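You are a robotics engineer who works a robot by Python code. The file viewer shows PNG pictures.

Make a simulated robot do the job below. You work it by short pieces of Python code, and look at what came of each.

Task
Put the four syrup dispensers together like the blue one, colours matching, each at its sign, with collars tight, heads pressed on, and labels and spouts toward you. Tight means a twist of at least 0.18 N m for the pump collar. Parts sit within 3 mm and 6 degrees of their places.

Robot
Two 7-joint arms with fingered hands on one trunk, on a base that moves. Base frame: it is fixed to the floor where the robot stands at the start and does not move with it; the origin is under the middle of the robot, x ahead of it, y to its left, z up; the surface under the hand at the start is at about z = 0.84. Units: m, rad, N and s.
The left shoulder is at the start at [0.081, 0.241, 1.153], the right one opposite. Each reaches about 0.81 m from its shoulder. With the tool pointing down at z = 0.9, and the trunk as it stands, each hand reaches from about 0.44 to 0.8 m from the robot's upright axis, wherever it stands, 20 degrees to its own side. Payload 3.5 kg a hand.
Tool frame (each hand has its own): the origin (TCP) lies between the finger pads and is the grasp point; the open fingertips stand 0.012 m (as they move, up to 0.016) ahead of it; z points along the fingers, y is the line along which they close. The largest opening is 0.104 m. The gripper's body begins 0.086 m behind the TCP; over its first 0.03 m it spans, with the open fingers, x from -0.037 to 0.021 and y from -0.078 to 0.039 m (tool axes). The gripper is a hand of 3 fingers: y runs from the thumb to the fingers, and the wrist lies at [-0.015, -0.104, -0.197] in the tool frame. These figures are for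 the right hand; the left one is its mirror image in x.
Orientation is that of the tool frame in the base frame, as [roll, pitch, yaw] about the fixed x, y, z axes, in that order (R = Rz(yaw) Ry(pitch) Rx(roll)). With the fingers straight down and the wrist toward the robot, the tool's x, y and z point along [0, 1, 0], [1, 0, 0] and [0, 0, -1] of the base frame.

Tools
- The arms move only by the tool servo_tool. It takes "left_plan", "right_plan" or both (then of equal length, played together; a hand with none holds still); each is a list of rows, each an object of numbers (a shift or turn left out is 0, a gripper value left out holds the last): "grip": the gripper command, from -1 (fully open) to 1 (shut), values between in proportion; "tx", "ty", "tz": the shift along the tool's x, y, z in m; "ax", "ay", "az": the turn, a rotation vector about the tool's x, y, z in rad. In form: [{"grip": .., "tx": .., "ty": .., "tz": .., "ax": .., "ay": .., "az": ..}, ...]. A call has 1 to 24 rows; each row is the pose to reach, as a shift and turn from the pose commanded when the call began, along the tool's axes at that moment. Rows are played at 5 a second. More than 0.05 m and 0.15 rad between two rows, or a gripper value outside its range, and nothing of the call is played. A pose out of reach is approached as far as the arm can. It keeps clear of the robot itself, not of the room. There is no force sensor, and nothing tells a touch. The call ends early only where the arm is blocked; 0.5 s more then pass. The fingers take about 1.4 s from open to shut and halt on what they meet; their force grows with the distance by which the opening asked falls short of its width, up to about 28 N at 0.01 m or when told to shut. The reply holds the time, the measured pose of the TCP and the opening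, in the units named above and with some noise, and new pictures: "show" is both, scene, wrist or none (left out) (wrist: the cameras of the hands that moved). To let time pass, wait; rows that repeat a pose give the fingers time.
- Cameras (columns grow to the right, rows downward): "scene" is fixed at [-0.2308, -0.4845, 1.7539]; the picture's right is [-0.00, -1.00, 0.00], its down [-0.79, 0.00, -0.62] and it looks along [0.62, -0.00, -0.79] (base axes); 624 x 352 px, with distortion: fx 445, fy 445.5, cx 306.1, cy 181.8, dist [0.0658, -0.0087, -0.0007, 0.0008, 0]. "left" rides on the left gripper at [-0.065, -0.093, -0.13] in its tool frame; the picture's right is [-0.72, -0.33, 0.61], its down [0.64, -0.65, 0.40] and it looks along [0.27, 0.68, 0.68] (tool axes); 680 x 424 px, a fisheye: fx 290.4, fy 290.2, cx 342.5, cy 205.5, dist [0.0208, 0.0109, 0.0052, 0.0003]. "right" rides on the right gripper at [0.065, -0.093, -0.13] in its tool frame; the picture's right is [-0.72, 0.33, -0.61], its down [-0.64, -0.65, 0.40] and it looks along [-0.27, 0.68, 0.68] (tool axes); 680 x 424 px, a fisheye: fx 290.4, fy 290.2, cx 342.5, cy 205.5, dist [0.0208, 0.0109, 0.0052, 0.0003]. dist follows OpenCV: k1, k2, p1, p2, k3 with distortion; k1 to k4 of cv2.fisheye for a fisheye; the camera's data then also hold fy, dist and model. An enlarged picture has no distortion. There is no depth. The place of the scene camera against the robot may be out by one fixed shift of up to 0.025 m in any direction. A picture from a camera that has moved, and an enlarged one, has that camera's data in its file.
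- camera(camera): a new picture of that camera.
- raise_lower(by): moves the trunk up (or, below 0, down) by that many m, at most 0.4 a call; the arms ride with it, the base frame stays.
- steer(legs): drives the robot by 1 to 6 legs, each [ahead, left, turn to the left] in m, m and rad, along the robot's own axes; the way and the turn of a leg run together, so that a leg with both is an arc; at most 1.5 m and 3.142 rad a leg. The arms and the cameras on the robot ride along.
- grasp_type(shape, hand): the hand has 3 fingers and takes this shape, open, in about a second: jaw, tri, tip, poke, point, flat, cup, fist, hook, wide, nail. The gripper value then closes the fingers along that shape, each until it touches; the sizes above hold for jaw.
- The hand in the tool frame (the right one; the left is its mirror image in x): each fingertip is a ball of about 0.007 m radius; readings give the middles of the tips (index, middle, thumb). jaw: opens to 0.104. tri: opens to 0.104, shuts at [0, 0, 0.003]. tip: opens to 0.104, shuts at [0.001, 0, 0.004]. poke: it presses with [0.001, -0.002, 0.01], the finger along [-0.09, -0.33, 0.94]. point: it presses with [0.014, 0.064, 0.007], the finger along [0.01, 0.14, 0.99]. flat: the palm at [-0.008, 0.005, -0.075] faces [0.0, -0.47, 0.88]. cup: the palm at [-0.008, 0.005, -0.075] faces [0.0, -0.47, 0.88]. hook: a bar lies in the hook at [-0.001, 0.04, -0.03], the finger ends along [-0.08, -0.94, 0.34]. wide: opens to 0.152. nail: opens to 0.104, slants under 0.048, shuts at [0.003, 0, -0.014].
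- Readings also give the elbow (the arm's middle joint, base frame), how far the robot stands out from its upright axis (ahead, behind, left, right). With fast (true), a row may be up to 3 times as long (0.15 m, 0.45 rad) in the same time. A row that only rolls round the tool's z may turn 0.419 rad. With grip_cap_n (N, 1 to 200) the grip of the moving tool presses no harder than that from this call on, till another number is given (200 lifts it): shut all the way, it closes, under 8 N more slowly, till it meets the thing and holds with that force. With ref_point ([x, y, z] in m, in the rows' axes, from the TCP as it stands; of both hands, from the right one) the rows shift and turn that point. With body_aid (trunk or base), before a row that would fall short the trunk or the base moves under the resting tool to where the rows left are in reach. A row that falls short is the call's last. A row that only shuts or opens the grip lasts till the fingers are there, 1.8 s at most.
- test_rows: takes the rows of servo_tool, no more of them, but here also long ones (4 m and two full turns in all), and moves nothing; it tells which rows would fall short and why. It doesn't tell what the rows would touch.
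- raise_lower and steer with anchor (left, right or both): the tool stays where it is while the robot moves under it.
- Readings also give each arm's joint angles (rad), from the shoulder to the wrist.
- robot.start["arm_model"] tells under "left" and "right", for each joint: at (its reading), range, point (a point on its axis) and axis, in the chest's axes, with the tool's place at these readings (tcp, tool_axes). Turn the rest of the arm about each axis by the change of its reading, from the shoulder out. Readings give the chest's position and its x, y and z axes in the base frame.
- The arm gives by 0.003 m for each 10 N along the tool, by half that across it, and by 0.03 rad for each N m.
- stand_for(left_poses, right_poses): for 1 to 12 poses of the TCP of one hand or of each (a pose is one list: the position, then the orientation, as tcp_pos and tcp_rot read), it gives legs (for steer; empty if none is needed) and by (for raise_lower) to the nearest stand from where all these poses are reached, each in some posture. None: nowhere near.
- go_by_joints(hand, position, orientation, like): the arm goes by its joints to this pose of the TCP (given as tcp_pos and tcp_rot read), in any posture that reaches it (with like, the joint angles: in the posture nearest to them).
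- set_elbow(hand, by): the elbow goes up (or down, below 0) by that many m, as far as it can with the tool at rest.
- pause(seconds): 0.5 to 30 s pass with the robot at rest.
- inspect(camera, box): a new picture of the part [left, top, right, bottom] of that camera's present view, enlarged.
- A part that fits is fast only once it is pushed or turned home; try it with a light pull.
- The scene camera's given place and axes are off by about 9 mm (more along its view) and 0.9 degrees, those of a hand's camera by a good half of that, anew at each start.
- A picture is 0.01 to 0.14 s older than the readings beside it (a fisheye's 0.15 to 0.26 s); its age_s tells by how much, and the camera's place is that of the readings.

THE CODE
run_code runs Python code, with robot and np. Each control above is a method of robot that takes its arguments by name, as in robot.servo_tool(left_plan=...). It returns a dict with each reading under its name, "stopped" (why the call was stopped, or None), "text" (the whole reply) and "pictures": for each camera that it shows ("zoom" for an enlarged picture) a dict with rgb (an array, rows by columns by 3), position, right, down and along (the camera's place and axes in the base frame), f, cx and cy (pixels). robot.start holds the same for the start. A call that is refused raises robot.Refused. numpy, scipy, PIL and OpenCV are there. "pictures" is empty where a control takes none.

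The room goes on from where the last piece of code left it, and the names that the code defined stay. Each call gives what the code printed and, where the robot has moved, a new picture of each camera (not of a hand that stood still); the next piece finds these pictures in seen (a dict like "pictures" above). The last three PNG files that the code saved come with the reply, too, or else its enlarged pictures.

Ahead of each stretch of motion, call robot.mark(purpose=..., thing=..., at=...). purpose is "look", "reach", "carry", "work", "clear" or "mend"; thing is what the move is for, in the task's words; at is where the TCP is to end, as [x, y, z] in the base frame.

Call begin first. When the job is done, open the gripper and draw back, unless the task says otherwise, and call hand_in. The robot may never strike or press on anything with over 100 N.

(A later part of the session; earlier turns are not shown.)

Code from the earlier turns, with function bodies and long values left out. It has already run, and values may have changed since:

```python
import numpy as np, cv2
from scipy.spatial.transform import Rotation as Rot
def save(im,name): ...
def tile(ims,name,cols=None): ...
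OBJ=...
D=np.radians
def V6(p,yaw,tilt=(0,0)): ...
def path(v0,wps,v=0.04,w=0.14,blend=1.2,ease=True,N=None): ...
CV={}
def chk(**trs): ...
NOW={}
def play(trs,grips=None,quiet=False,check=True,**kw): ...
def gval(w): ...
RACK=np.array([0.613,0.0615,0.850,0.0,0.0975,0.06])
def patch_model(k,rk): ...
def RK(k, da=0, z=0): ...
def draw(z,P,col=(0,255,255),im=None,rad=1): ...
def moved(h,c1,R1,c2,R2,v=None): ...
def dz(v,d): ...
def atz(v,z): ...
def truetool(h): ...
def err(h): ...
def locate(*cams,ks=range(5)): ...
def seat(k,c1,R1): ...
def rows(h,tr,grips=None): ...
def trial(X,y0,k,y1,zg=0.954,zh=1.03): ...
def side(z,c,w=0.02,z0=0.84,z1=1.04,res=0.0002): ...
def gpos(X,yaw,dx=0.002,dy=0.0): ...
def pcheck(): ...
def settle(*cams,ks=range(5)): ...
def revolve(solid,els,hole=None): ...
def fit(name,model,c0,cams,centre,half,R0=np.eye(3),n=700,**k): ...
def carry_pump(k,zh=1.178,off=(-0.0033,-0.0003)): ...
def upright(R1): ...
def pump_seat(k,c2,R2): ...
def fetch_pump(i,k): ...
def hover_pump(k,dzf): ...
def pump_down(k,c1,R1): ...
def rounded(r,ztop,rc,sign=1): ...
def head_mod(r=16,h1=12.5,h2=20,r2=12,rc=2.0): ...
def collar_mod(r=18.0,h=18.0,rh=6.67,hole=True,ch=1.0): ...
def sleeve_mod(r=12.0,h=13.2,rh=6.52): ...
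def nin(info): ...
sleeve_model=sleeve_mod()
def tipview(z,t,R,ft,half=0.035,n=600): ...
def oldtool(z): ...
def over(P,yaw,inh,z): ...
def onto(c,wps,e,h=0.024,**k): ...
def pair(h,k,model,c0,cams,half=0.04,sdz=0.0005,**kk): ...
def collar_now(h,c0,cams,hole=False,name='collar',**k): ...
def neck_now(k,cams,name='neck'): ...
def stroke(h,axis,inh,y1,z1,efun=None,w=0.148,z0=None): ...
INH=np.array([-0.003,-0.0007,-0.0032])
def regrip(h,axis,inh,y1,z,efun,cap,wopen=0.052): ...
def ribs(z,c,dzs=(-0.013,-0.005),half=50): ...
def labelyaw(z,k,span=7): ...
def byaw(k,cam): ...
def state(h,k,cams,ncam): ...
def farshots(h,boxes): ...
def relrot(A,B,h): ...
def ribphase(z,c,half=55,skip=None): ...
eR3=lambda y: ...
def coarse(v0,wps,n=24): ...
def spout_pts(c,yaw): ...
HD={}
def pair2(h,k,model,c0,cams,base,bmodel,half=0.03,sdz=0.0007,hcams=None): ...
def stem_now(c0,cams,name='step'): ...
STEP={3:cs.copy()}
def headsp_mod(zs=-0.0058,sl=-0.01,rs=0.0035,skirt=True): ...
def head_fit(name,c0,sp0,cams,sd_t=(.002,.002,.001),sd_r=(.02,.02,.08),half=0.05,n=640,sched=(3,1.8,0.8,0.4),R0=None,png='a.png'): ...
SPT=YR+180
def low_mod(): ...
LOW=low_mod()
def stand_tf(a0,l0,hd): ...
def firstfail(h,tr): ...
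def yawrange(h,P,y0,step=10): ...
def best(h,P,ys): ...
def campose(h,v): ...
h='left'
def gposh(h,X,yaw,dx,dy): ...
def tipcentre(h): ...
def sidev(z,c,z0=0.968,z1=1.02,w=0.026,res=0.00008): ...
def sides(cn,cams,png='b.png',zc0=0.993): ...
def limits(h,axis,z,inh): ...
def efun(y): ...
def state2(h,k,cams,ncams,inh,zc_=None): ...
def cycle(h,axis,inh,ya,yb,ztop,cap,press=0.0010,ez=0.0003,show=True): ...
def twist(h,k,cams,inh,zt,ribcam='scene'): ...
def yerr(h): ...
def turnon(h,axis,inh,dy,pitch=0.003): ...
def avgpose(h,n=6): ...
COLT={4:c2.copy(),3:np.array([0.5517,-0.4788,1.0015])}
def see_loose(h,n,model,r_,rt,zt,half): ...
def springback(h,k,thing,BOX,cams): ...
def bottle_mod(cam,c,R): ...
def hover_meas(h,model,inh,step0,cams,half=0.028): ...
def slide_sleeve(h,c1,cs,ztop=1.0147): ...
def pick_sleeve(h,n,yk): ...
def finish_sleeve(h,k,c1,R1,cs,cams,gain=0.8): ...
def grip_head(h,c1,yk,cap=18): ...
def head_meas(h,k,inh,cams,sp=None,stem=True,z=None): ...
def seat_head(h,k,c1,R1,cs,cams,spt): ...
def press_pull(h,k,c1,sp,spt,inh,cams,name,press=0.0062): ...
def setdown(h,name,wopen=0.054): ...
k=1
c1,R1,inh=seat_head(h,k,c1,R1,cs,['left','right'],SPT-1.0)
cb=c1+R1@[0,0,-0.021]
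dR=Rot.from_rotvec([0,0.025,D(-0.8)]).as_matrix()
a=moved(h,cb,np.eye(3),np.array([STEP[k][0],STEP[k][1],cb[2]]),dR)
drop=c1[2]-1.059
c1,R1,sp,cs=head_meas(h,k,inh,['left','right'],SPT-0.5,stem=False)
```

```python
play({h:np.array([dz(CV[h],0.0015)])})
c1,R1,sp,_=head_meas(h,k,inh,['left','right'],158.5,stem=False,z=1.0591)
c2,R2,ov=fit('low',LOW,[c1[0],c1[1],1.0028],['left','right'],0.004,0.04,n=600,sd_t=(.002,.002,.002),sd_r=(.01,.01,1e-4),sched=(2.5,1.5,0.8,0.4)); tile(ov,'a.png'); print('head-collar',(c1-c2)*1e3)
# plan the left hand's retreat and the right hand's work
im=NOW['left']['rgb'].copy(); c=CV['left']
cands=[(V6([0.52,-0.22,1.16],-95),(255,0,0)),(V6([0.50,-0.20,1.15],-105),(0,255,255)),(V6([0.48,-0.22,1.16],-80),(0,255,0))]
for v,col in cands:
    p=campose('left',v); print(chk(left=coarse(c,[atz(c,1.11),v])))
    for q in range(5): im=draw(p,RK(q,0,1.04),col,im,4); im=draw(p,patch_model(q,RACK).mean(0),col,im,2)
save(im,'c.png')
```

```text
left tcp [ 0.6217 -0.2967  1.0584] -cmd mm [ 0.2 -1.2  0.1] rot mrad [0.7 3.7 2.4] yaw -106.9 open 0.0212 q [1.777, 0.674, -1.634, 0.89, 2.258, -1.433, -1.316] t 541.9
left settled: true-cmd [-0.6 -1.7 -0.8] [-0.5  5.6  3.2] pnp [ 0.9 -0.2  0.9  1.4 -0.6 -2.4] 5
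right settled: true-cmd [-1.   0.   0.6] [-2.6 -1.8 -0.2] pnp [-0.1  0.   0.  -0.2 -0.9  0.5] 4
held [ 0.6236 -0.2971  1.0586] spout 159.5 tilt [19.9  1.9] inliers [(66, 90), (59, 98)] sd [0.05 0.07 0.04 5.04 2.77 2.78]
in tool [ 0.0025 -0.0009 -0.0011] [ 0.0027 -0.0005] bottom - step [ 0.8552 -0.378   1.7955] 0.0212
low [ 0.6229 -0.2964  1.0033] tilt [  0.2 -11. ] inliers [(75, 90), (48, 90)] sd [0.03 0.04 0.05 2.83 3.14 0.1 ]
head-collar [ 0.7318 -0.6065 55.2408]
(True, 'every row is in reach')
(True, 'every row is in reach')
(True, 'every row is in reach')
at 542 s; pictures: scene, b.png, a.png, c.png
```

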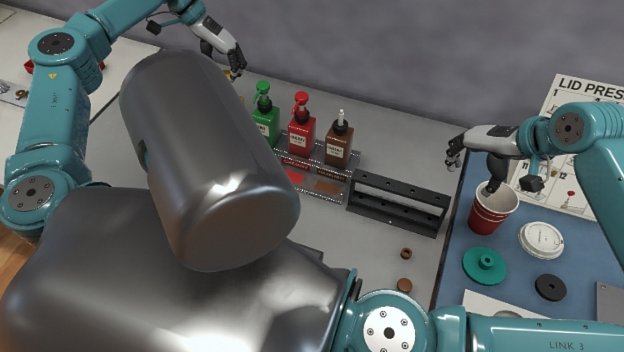

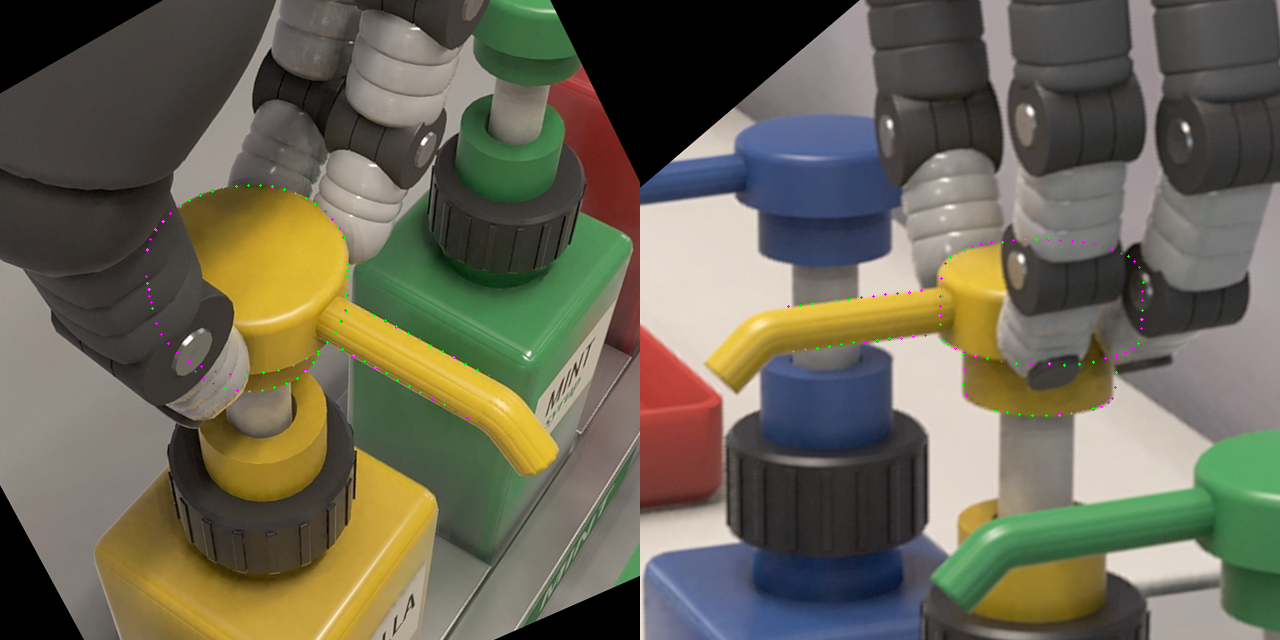

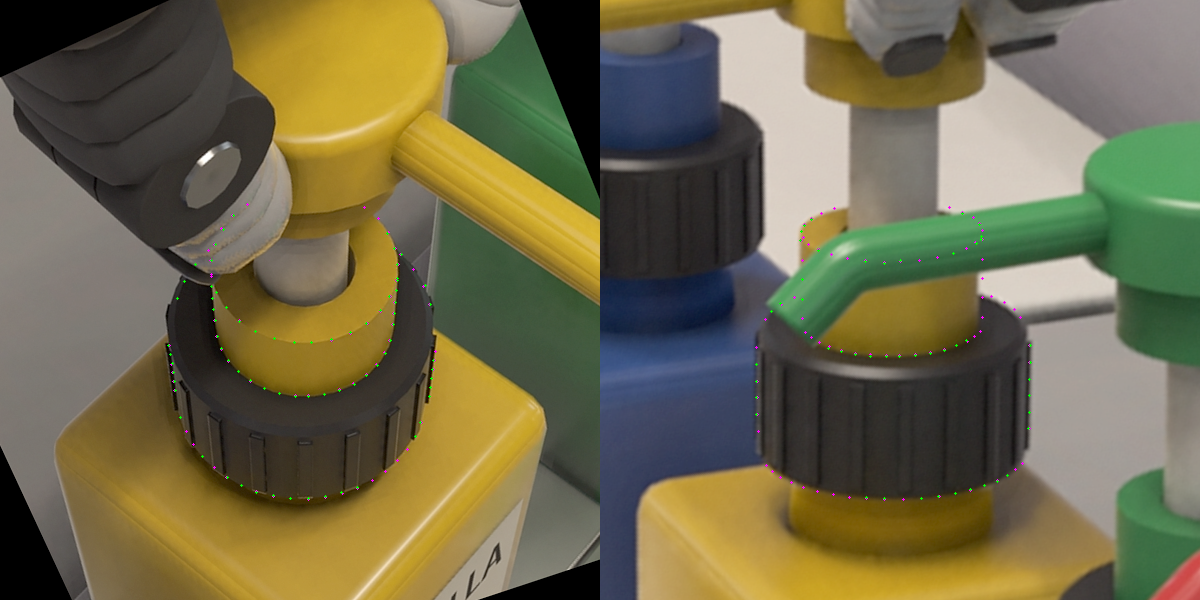

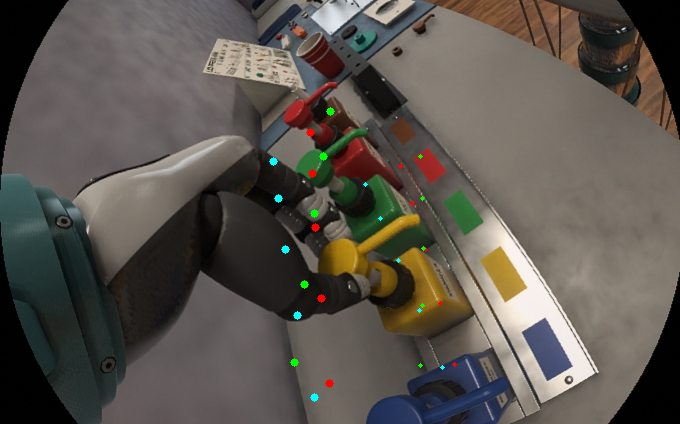

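```python
setdown('left','yellow')
cl=CV['left'].copy(); up=atz(cl,1.11); up[4:]=0; parkL=V6([0.485,-0.225,1.16],-78)
trl=path(cl,[up,parkL],v=0.035,blend=0.9)
h='right'; k=4; n='sl_brown'; X=OBJ[n]; yk=70; c=CV[h].copy()
hov=V6([*gposh(h,X,yk,0.0020,0.0006)[:2],0.874],yk); hov[:2]-=[-0.001,0.0]
wps=[V6([hov[0]-0.004,hov[1],1.0],yk),hov]
e=over(COLT[4],60,INH,1.0635)
w2=[atz(hov,0.851),atz(hov,0.97),V6([0.36,-0.66,1.07],66),atz(e,1.09),atz(e,1.013)]
trr=path(c,wps,v=0.04); print(len(trl),len(trr),chk(left=trl,right=trr))
robot.mark(purpose='reach',thing='brown sleeve',at=[float(X[0]),float(X[1]),0.854])
play({'left':trl,'right':trr},{'left':gval(0.054),'right':gval(0.044)})
print(chk(right=coarse(CV[h],w2)))
settle('left','right','scene')
cy,Ry_,spy=head_fit('yellow',[*STEP[1][:2],1.0568],158.5,['left'],sd_t=(.001,.001,.001),png='b.png')
```

```text
left tcp [ 0.6196 -0.2964  1.0569] -cmd mm [-1.9 -0.9  1.4] rot mrad [-1.4  1.4  2.9] yaw -106.9 open 0.0535 q [1.775, 0.677, -1.634, 0.897, 2.257, -1.428, -1.314] t 544.2
8 9 (True, 'every row is in reach')
left tcp [ 0.4844 -0.2253  1.1613] -cmd mm [-0.6 -0.3  1.3] rot mrad [-2.3 -2.8 -1. ] yaw -78.0 open 0.054 q [2.149, 1.292, -1.658, 1.918, 2.032, -1.253, -0.342] t 546.4
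right tcp [ 0.2586 -0.7153  0.8753] -cmd mm [-1.6  0.7  1.3] rot mrad [-3.5  2.2  0.4] yaw 70.0 open 0.0429 q [1.487, 1.147, -1.836, 1.831, 2.023, -0.826, -1.222] t 546.4
(True, 'every row is in reach')
left settled: true-cmd [-0.9 -1.   0.6] [-1.3 -0.1 -0.4] pnp [ 0.1  0.2  0.3 -0.4 -0.4 -0.9] 5
right settled: true-cmd [-1.6  0.7  1.1] [-3.1  1.9  0.3] pnp [-0.4  0.3  0.2  0.8 -0.1  0.5] 2
yellow [ 0.6227 -0.296   1.0566] spout 157.9 tilt [ 3.7 -7.4] inliers [(57, 92)] sd [ 0.5   0.36  0.58 11.61 11.12  3.75]
at 547 s; pictures: scene, right, left, b.png
```

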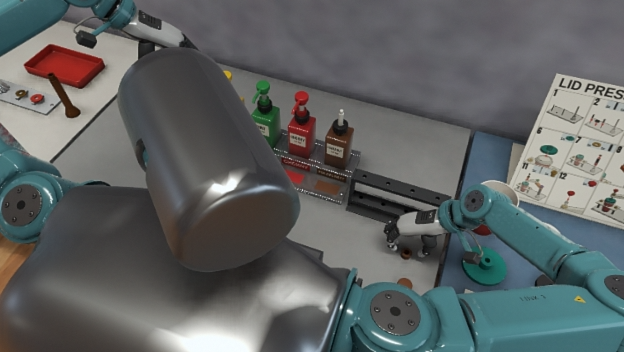

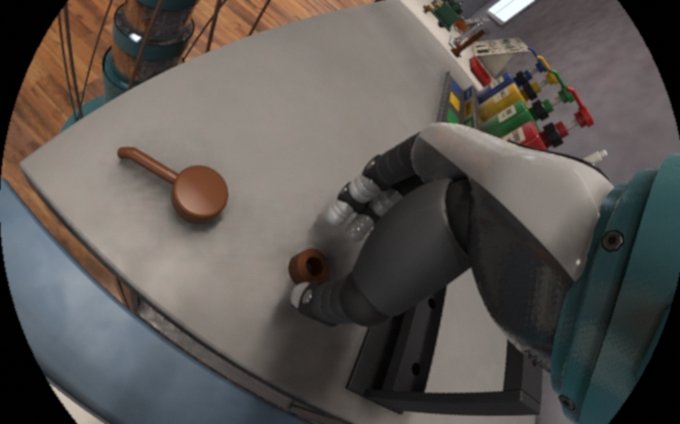

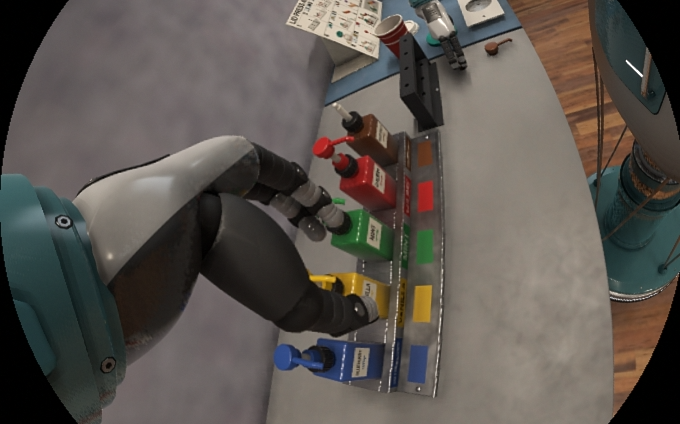

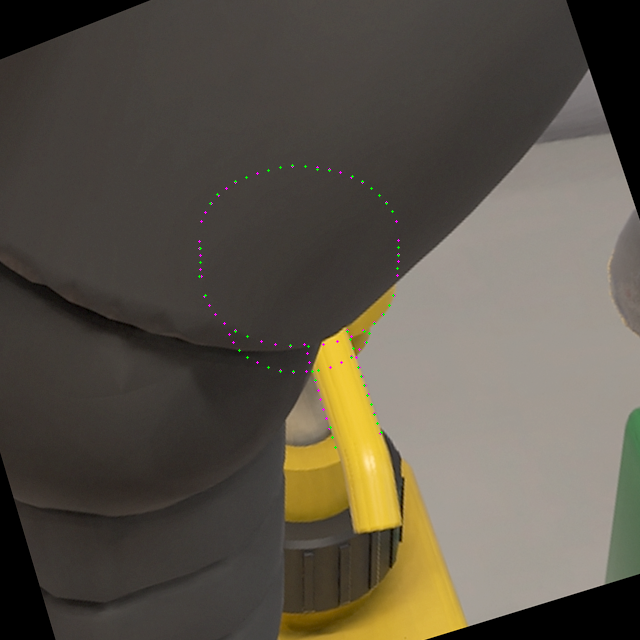

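```python
c_,R_,s_=head_fit('brown',HD['brown'][0],HD['brown'][1],['right'],sd_t=(.002,.002,.0002),sd_r=(1e-3,1e-3,.05),png=None); HD['brown'][0]=c_; HD['brown'][1]=s_
inh=pick_sleeve(h,n,yk); assert abs(inh[0]+0.0025)<0.003 and abs(inh[1])<0.0045
yp=60; c=CV[h].copy(); e=over(COLT[4],yp,(inh+[*tipcentre(h)[0],inh[2]])/2,1.0635); e[:2]-=[-0.001,0.0]
wps=[dz(c,0.11),V6([0.34,-0.675,1.06],66),V6([0.44,-0.615,1.09],62)]
tr=onto(c,wps,e,h=0.024,v=0.044); print(np.round(np.c_[tr[:,:3],np.degrees(tr[:,3])],3))
robot.mark(purpose='carry',thing='brown sleeve onto the brown pump stem',at=[float(e[0]),float(e[1]),1.016])
play({h:tr})
c1,R1,cs=hover_meas(h,sleeve_model,inh,[*COLT[4][:2],1.036],['right','left','scene'])
```

```text
brown [ 0.1797 -0.7015  0.8611] spout 171.9 tilt [-0.  -0.1] inliers [(66, 82)] sd [0.05 0.1  0.16 1.   1.   2.66]
right settled: true-cmd [-1.6  0.7  1.1] [-2.8  2.4  0.3] pnp [-0.4  0.3  0.2  1.  -0.4  0.9] 2
sl_brown right 292 [ 0.2606 -0.7171  0.853 ] r 6.53 q 1.00
sl_brown [ 0.2607 -0.717   0.8528] tilt [-0.  0.] inliers [(68, 78)] sd [0.11 0.09 0.18 0.1  0.1  0.1 ]
in tool [-0.0026 -0.0008  0.0223] vs map [-0.1923  0.2611  0.2425]
right tcp [ 0.2598 -0.7166  0.8534] -cmd mm [-1.1 -0.3  0.9] rot mrad [-3.2  2.4  0.3] yaw 70.0 open 0.0172 q [1.433, 1.122, -1.834, 1.785, 2.028, -0.794, -1.265] t 549.2
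(array([-0.001 ,  0.0007]), np.float64(0.01655201824063641)) [[0.0063, 0.0156, 0.0041], [-0.0103, 0.0144, 0.0036], [-0.0001, -0.0158, 0.0036]]
held right 293 [ 0.2614 -0.7171  0.853 ] r 6.49 q 0.76
held [ 0.2615 -0.7171  0.8529] tilt [-14.9  11.2] inliers [(61, 78)] sd [0.22 0.19 0.36 8.53 5.74 0.1 ]
[-0.0017  0.0001  0.0005]
[[ 0.261 -0.716  0.872 69.985]
 [ 0.261 -0.716  0.908 69.985]
 [ 0.266 -0.713  0.951 69.712]
 [ 0.283 -0.705  0.989 68.852]
 [ 0.308 -0.691  1.021 67.589]
 [ 0.337 -0.676  1.049 66.232]
 [ 0.37  -0.657  1.068 64.802]
 [ 0.406 -0.636  1.08  63.38 ]
 [ 0.442 -0.614  1.087 62.086]
 [ 0.479 -0.592  1.089 60.977]
 [ 0.505 -0.577  1.088 60.292]
 [ 0.516 -0.57   1.088 60.   ]
 [ 0.516 -0.57   1.078 60.   ]
 [ 0.516 -0.57   1.07  60.   ]
 [ 0.516 -0.57   1.064 60.   ]]
right tcp [ 0.5149 -0.5709  1.0644] -cmd mm [-1.2 -0.5  0.9] rot mrad [-2.7 -3.4 -0.2] yaw 60.0 open 0.0163 q [1.794, 0.284, -1.649, 1.031, 2.115, -1.089, -0.771] t 552.6
right settled: true-cmd [-1.1 -0.9  0.9] [-2.1 -3.5  0.1] pnp [-0.   0.3 -0.1  0.6  0.6 -0.1] 4
left settled: true-cmd [-0.8 -1.   0.5] [-1.4 -0.4 -0.5] pnp [ 0.1  0.3  0.4 -0.3 -0.5 -0.8] 5
held [ 0.517  -0.5716  1.0639] tilt [-22.4   7.8] inliers [(60, 78), (60, 78), (51, 78)] sd [0.04 0.04 0.04 4.44 4.05 0.1 ]
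step [ 0.5164 -0.57    1.0361] tilt [3.6 5.4] inliers [(41, 58), (49, 58), (43, 58)] sd [0.05 0.04 0.09 2.26 2.66 0.1 ]
in tool [-0.002   0.0008  0.0005] [-0.0037  0.0004] bottom - step [ 0.5179 -1.9106 14.6451]
at 553 s; pictures: scene, right, c.png, a.png
```

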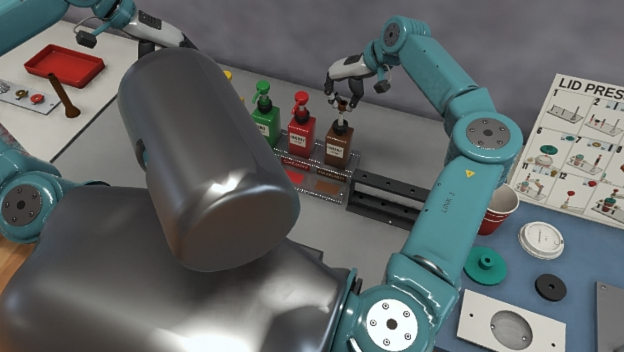

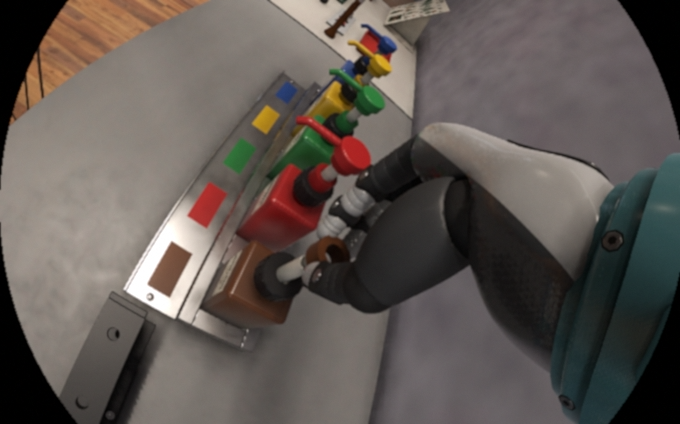

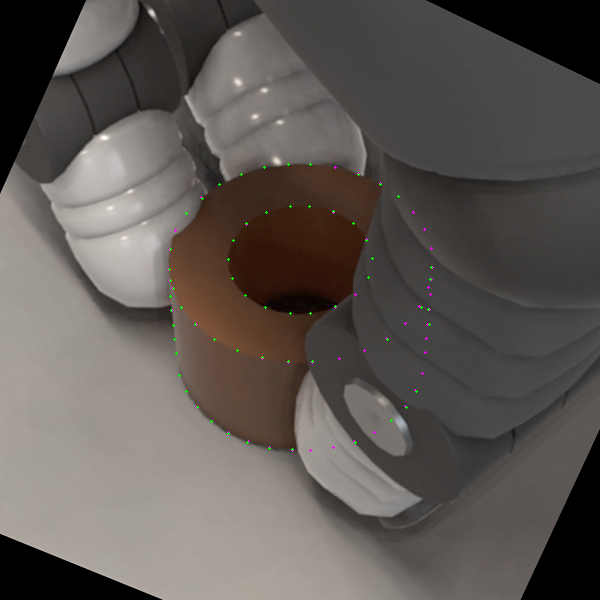

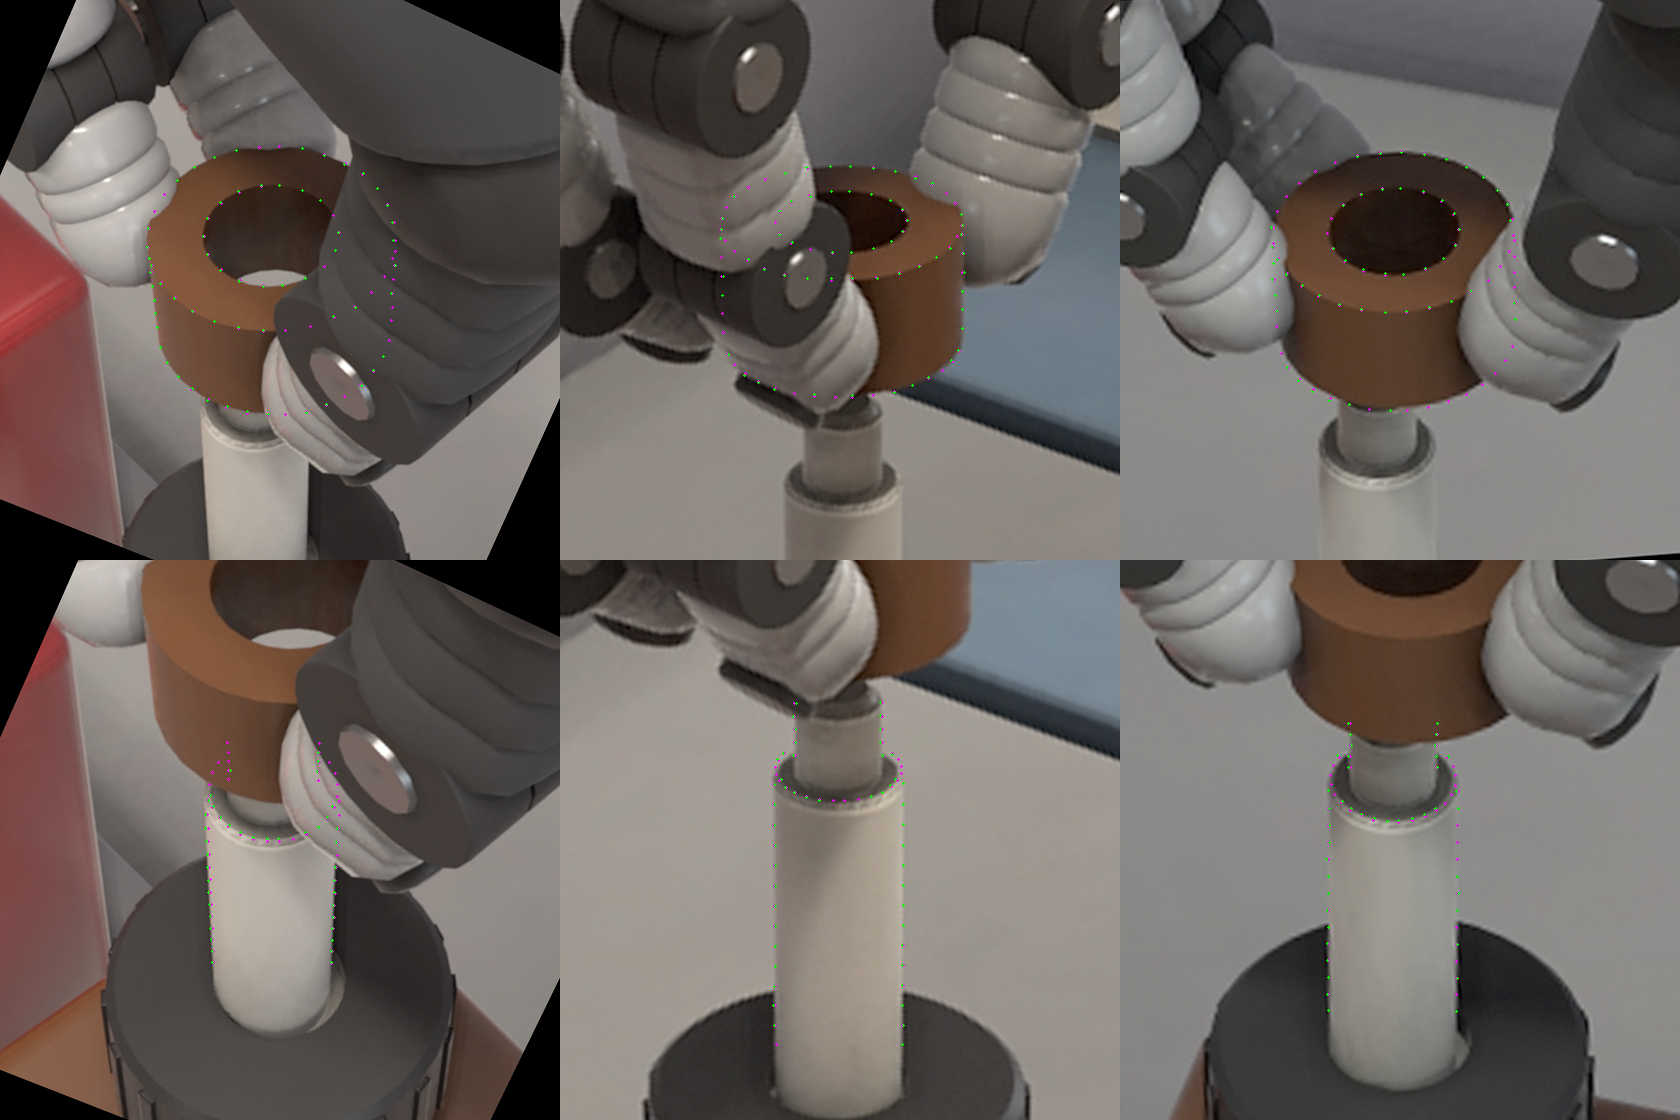

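```python
inh=finish_sleeve(h,4,c1,R1,cs,['right','left','scene'])
```

```text
[-0.0006  0.0016 -0.0034  0.      0.0179 -0.0062]
right tcp [ 0.515  -0.5691  1.0521] -cmd mm [-0.4 -0.3  0.3] rot mrad [-4.4  3.4 -0.2] yaw 60.0 open 0.0163 q [1.766, 0.291, -1.642, 1.04, 2.112, -1.068, -0.78] t 554.1
right settled: true-cmd [-0.8 -0.4  0.8] [-1.8  3.3 -0.1] pnp [-0.1  0.3 -0.8  1.8  1.1  1.2] 4
left settled: true-cmd [-0.8 -1.1  0.5] [-1.3 -0.4 -0.6] pnp [ 0.1  0.3  0.4 -0.3 -0.5 -0.8] 5
held [ 0.5166 -0.5697  1.0525] tilt [-7.1 13.1] inliers [(54, 78), (54, 78), (50, 78)] sd [0.04 0.04 0.04 3.97 3.87 0.1 ]
step [ 0.5164 -0.5701  1.0361] tilt [3.3 6.3] inliers [(37, 58), (44, 58), (39, 58)] sd [0.05 0.05 0.1  2.71 2.89 0.1 ]
in tool [-0.0019  0.0006  0.0002] [-0.0037  0.0004] bottom - step [-0.0628  0.2727  3.1288]
right tcp [ 0.5141 -0.5699  1.0438] -cmd mm [-1.3 -0.9 -0.1] rot mrad [-3.3  2.8  0.5] yaw 60.0 open 0.0163 q [1.749, 0.297, -1.642, 1.049, 2.103, -1.056, -0.784] t 555.6
z err change -0.0012000000000000899
right tcp [ 0.5151 -0.5693  1.0132] -cmd mm [-0.4 -0.3 -0.7] rot mrad [-3.   4.5  0.9] yaw 60.0 open 0.0163 q [1.716, 0.291, -1.684, 1.045, 2.117, -1.002, -0.815] t 556.7
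right settled: true-cmd [-0.7 -0.1  0. ] [-1.1  3.5  0. ] pnp [ 0.1 -0.4 -0.5  1.   1.3  2.1] 4
left settled: true-cmd [-0.9 -1.   0.6] [-1.4 -0.5 -0.5] pnp [ 0.1  0.3  0.4 -0.4 -0.5 -0.8] 5
held [ 0.5163 -0.57    1.0143] tilt [0.2 6.1] inliers [(50, 78), (56, 78), (43, 78)] sd [0.04 0.04 0.05 5.24 4.38 0.1 ]
at 557 s; pictures: scene, right, a.png, b.png
```

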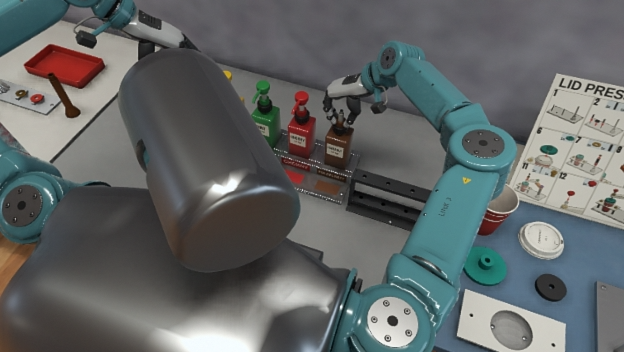

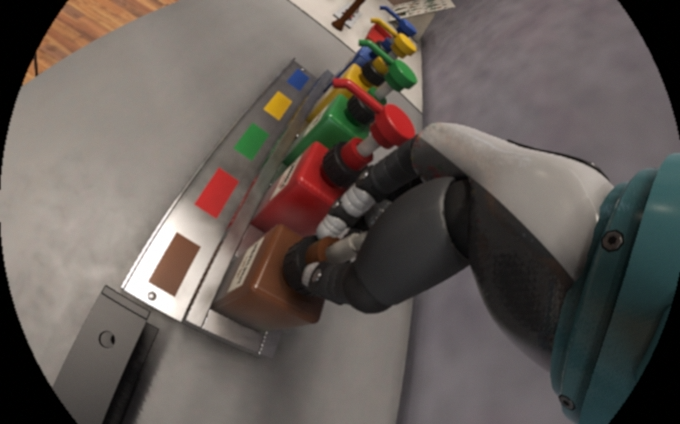

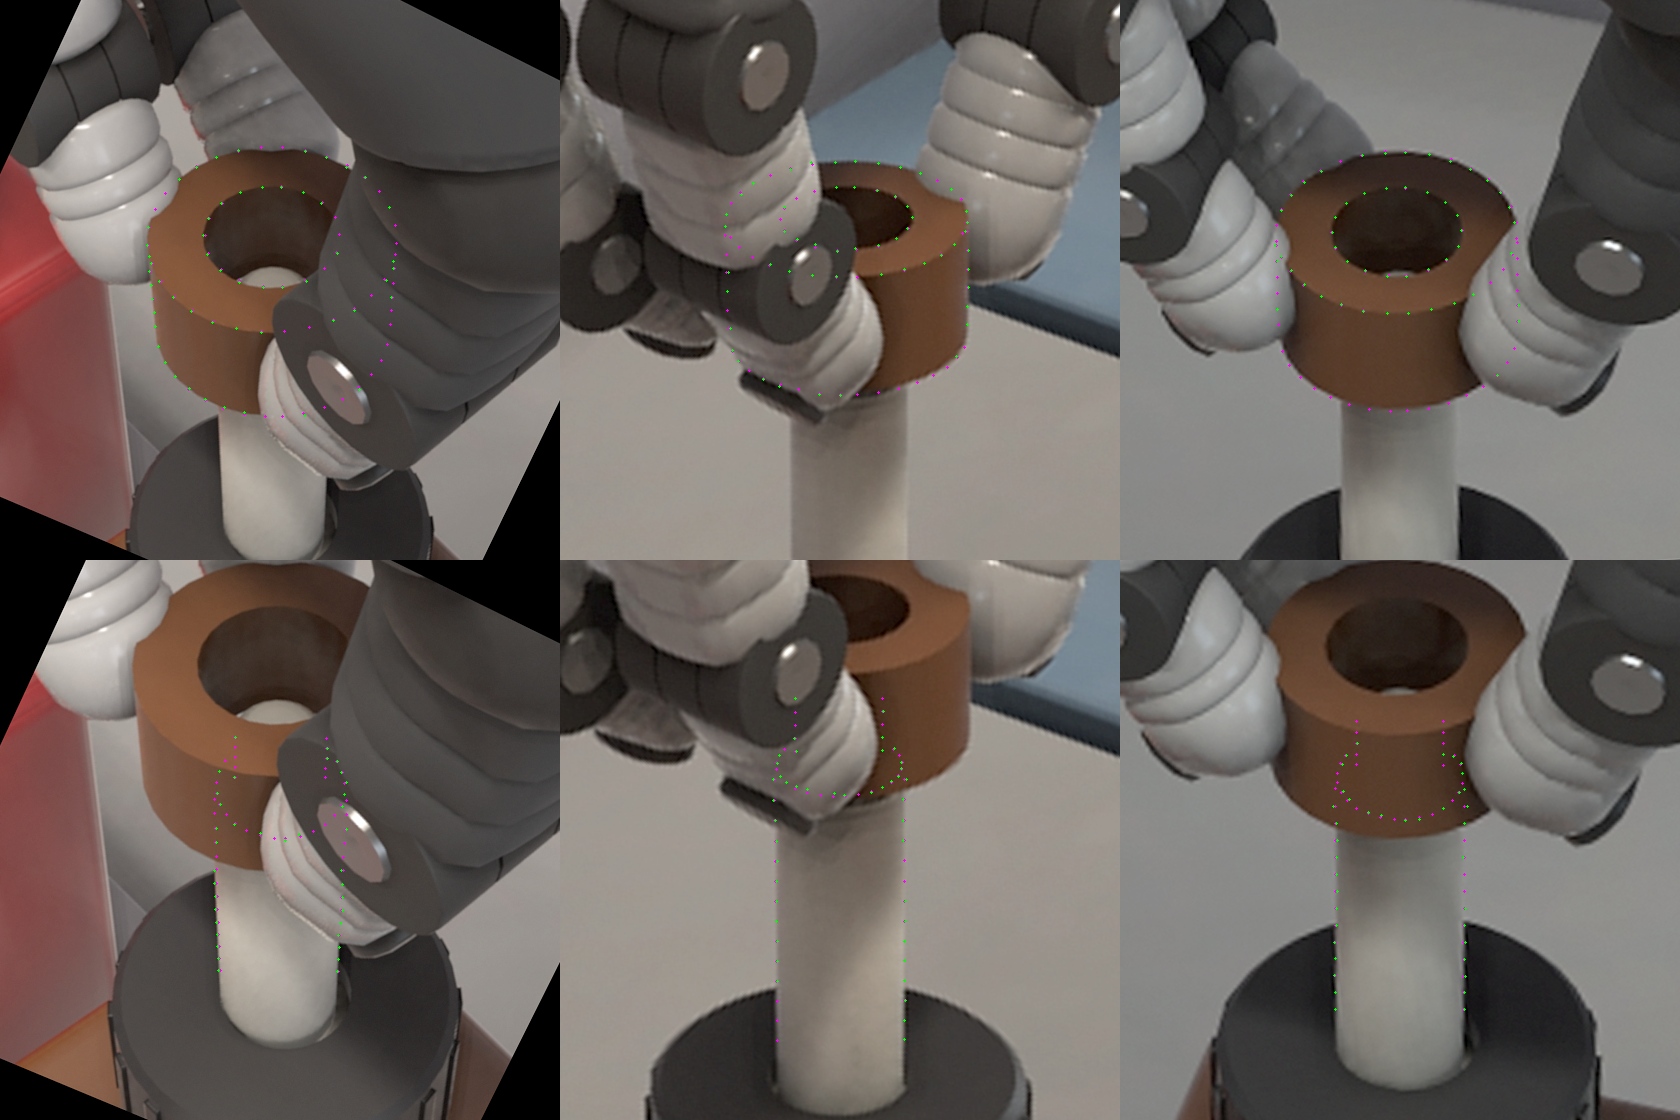

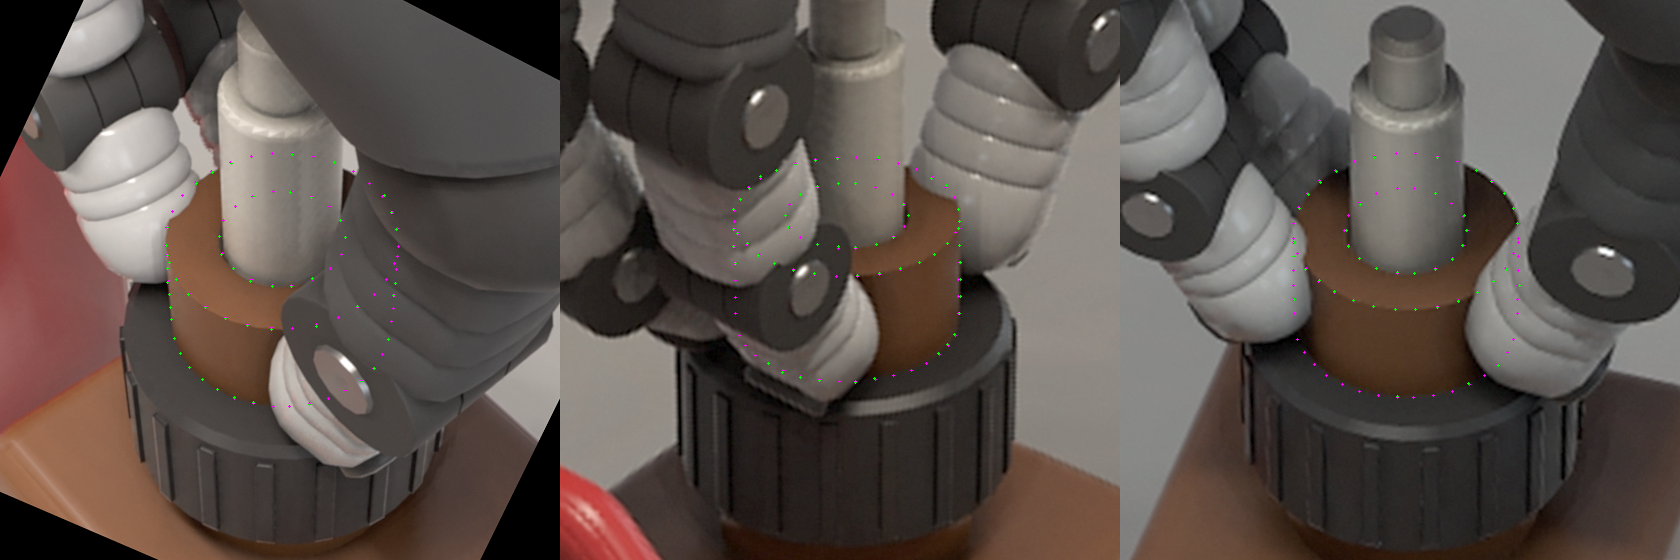

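```python
n='brown'; k=4; X=HD[n][0]; sp0=HD[n][1]; yk=75; dyh=SPT-0.8-sp0; print(yk,yk+dyh)
c=CV[h].copy(); hov=V6([*gposh(h,X,yk,0.0022,0.0008)[:2],0.884],yk); hov[:2]-=[-0.0012,0.0]
up=atz(c,1.088); up[4:]=0
wps=[up,V6([0.38,-0.63,1.075],66),V6([0.22,-0.69,0.99],74),atz(hov,0.93),hov]
e=over(STEP[k],yk+dyh,INH,1.0675)
w2=[atz(hov,0.856),atz(hov,0.94),V6([0.33,-0.66,1.07],yk+dyh*0.5),atz(e,1.09),atz(e,1.045)]
ok=chk(right=coarse(c,wps+w2)); print(ok); assert ok[0]
tr=path(c,wps,v=0.044,blend=0.9); print(np.round(np.c_[tr[:,:3],np.degrees(tr[:,3])],3))
robot.mark(purpose='clear',thing='brown sleeve',at=[float(x) for x in up[:3]])
play({h:np.array([c])},{h:gval(0.044)})
robot.mark(purpose='reach',thing='brown head',at=[float(X[0]),float(X[1]),0.858])
play({h:tr},{h:[gval(0.044)]*4+[gval(0.054)]})
settle('right')
c1,R1,sp=head_fit(n,X,sp0,['right'],sd_t=(.002,.002,.0002),sd_r=(1e-3,1e-3,.03))
t,R=truetool(h); print(R.T@(c1-t),c1-X); assert np.linalg.norm(c1-X)<0.003
inh=grip_head(h,c1,yk)
```

```text
75 60.99504121194184
(True, 'every row is in reach')
[[ 0.515 -0.569  1.033 60.   ]
 [ 0.512 -0.57   1.068 60.138]
 [ 0.481 -0.585  1.085 61.54 ]
 [ 0.443 -0.602  1.081 63.214]
 [ 0.405 -0.619  1.077 64.892]
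 [ 0.368 -0.634  1.067 66.623]
 [ 0.333 -0.648  1.05  68.369]
 [ 0.298 -0.661  1.031 70.113]
 [ 0.263 -0.674  1.013 71.857]
 [ 0.229 -0.686  0.992 73.453]
 [ 0.201 -0.695  0.962 74.452]
 [ 0.184 -0.699  0.925 74.885]
 [ 0.179 -0.7    0.896 75.   ]
 [ 0.179 -0.7    0.884 75.   ]]
right tcp [ 0.515  -0.5693  1.0128] -cmd mm [-0.4 -0.3 -1.1] rot mrad [-3.3  4.2  1.4] yaw 60.0 open 0.0429 q [1.716, 0.291, -1.684, 1.045, 2.117, -1.0, -0.815] t 558.6
right tcp [ 0.1782 -0.7017  0.8867] -cmd mm [-0.8 -1.6  2.7] rot mrad [ 0.1 -0.6 -0.1] yaw 75.0 open 0.0523 q [1.435, 1.374, -1.82, 2.103, 1.927, -0.846, -1.243] t 561.8
right settled: true-cmd [-0.9 -1.7  2.7] [-0.7 -1.2 -0.6] pnp [0. 0. 0. 0. 0. 0.] 0
brown [ 0.1809 -0.7021  0.8611] spout 172.0 tilt [-0.1  0. ] inliers [(74, 88)] sd [0.09 0.09 0.16 1.   1.   2.47]
[-0.0027  0.0006  0.0255] [ 0.0012 -0.0005  0.    ]
right tcp [ 0.1793 -0.7013  0.8563] -cmd mm [-0.8 -2.   1.1] rot mrad [-1.8 -2.6  0.7] yaw 75.0 open 0.0252 q [1.47, 1.325, -1.946, 2.049, 1.939, -0.763, -1.299] t 564.6
[-0.0034 -0.0001] 0.020734615488750725 [[0.0057, 0.0185, 0.0038], [-0.0114, 0.019, 0.0032], [-0.0001, -0.0206, 0.0033]]
held [ 0.1815 -0.7016  0.8606] tilt [0.1 3.1] inliers [(43, 66)] sd [ 0.2   0.2   0.31 13.5  13.7   0.1 ]
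[-0.0022  0.0002 -0.0043]
at 565 s; pictures: scene, right, a.png, c.png
```

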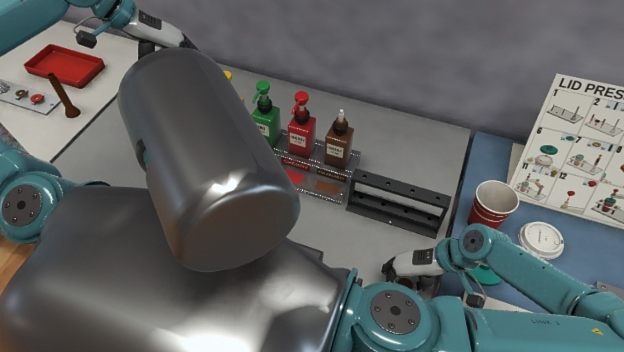

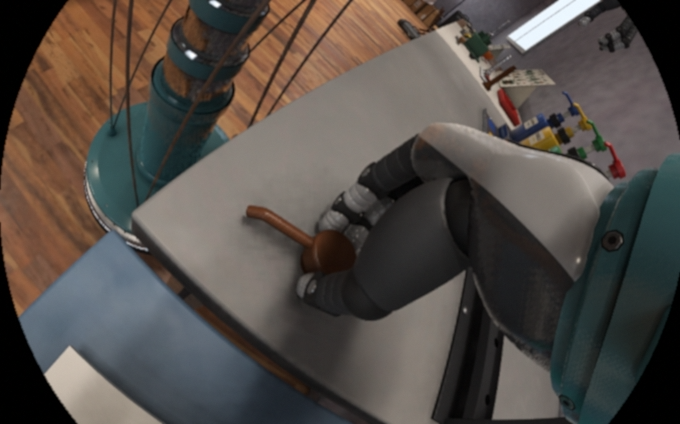

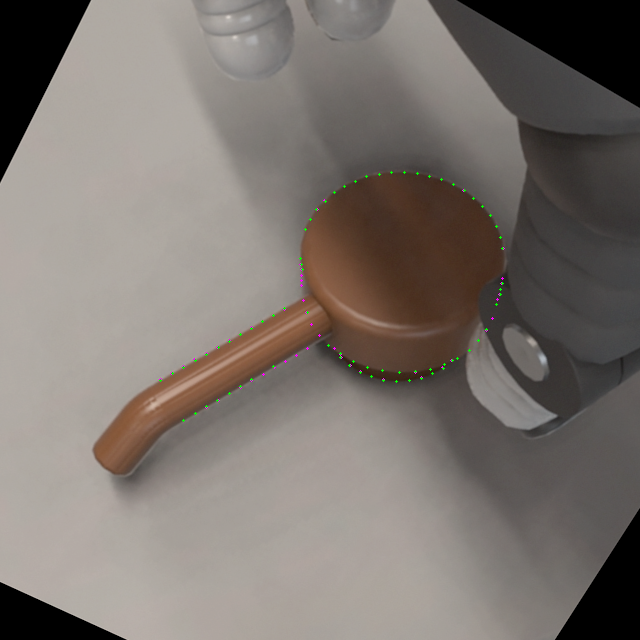

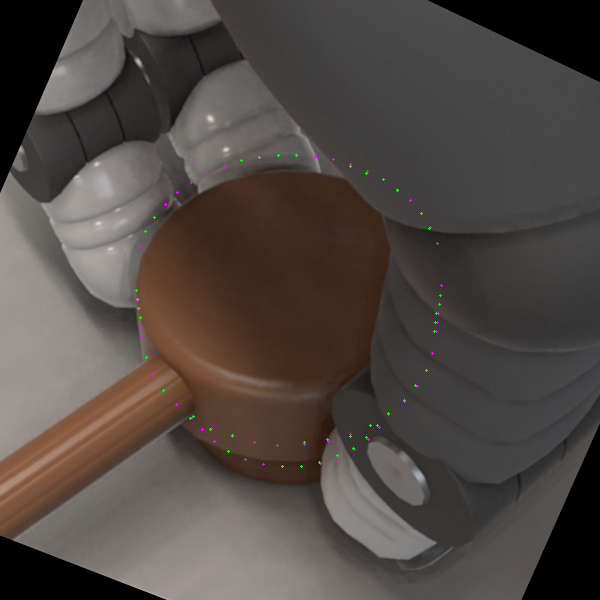

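```python
inh=np.array([-0.002,-0.0008,-0.0033])
yp=yk+dyh; c=CV[h].copy(); e=over(STEP[k],yp,inh,1.0675); e[:2]-=[-0.001,-0.0005]
wps=[dz(c,0.08),V6([0.33,-0.66,1.07],yk+dyh*0.5),V6([0.44,-0.61,1.10],yp)]
tr=onto(c,wps,e,h=0.026,v=0.044)
print(np.round(tr,4))
robot.mark(purpose='carry',thing='brown head',at=[float(x) for x in e[:3]])
play({h:tr})
cams=['right','left','scene']
c1,R1,sp,cs=head_meas(h,k,inh,cams)
```

```text
[[ 0.1802 -0.6993  0.8746  1.3096  0.      0.    ]
 [ 0.1834 -0.6984  0.911   1.3069  0.      0.    ]
 [ 0.2009 -0.6939  0.9498  1.2926  0.      0.    ]
 [ 0.2303 -0.6861  0.9803  1.2685  0.      0.    ]
 [ 0.2618 -0.6779  1.0086  1.2427  0.      0.    ]
 [ 0.2933 -0.6696  1.0369  1.2169  0.      0.    ]
 [ 0.327  -0.659   1.0615  1.1866  0.      0.    ]
 [ 0.3638 -0.6445  1.0787  1.149   0.      0.    ]
 [ 0.4018 -0.6273  1.0894  1.1074  0.      0.    ]
 [ 0.4402 -0.6087  1.0958  1.0775  0.      0.    ]
 [ 0.4784 -0.5887  1.0966  1.0649  0.      0.    ]
 [ 0.5047 -0.5741  1.0945  1.0646  0.      0.    ]
 [ 0.516  -0.5678  1.0935  1.0646  0.      0.    ]
 [ 0.516  -0.5678  1.0836  1.0646  0.      0.    ]
 [ 0.516  -0.5678  1.074   1.0646  0.      0.    ]
 [ 0.516  -0.5678  1.0675  1.0646  0.      0.    ]]
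right tcp [ 0.5156 -0.5679  1.068 ] -cmd mm [-0.4 -0.   0.5] rot mrad [-3.5 -2.5  1.1] yaw 61.0 open 0.0235 q [1.791, 0.267, -1.634, 1.009, 2.115, -1.112, -0.789] t 568.1
right settled: true-cmd [-0.6  0.5  0.8] [-2.4 -2.5  1. ] pnp [ 0.  -0.2 -0.1  0.7  0.1  1.1] 4
left settled: true-cmd [-0.8 -1.   0.5] [-1.4 -0.4 -0.5] pnp [ 0.1  0.3  0.4 -0.3 -0.4 -0.7] 5
held [ 0.5173 -0.5681  1.0724] spout 157.6 tilt [-24.5 -20.2] inliers [(64, 90), (66, 96), (59, 92)] sd [0.06 0.05 0.04 4.59 2.75 1.61]
step [ 0.5162 -0.57    1.0362] tilt [1.4 2.6] inliers [(43, 58), (43, 58), (43, 58)] sd [0.04 0.04 0.08 2.57 3.07 0.1 ]
in tool [-0.002   0.0002 -0.0041] [-0.004   0.0004] bottom - step [ 1.5503  1.3687 15.1869] 0.0235
at 569 s; pictures: scene, right, b.png, a.png
```

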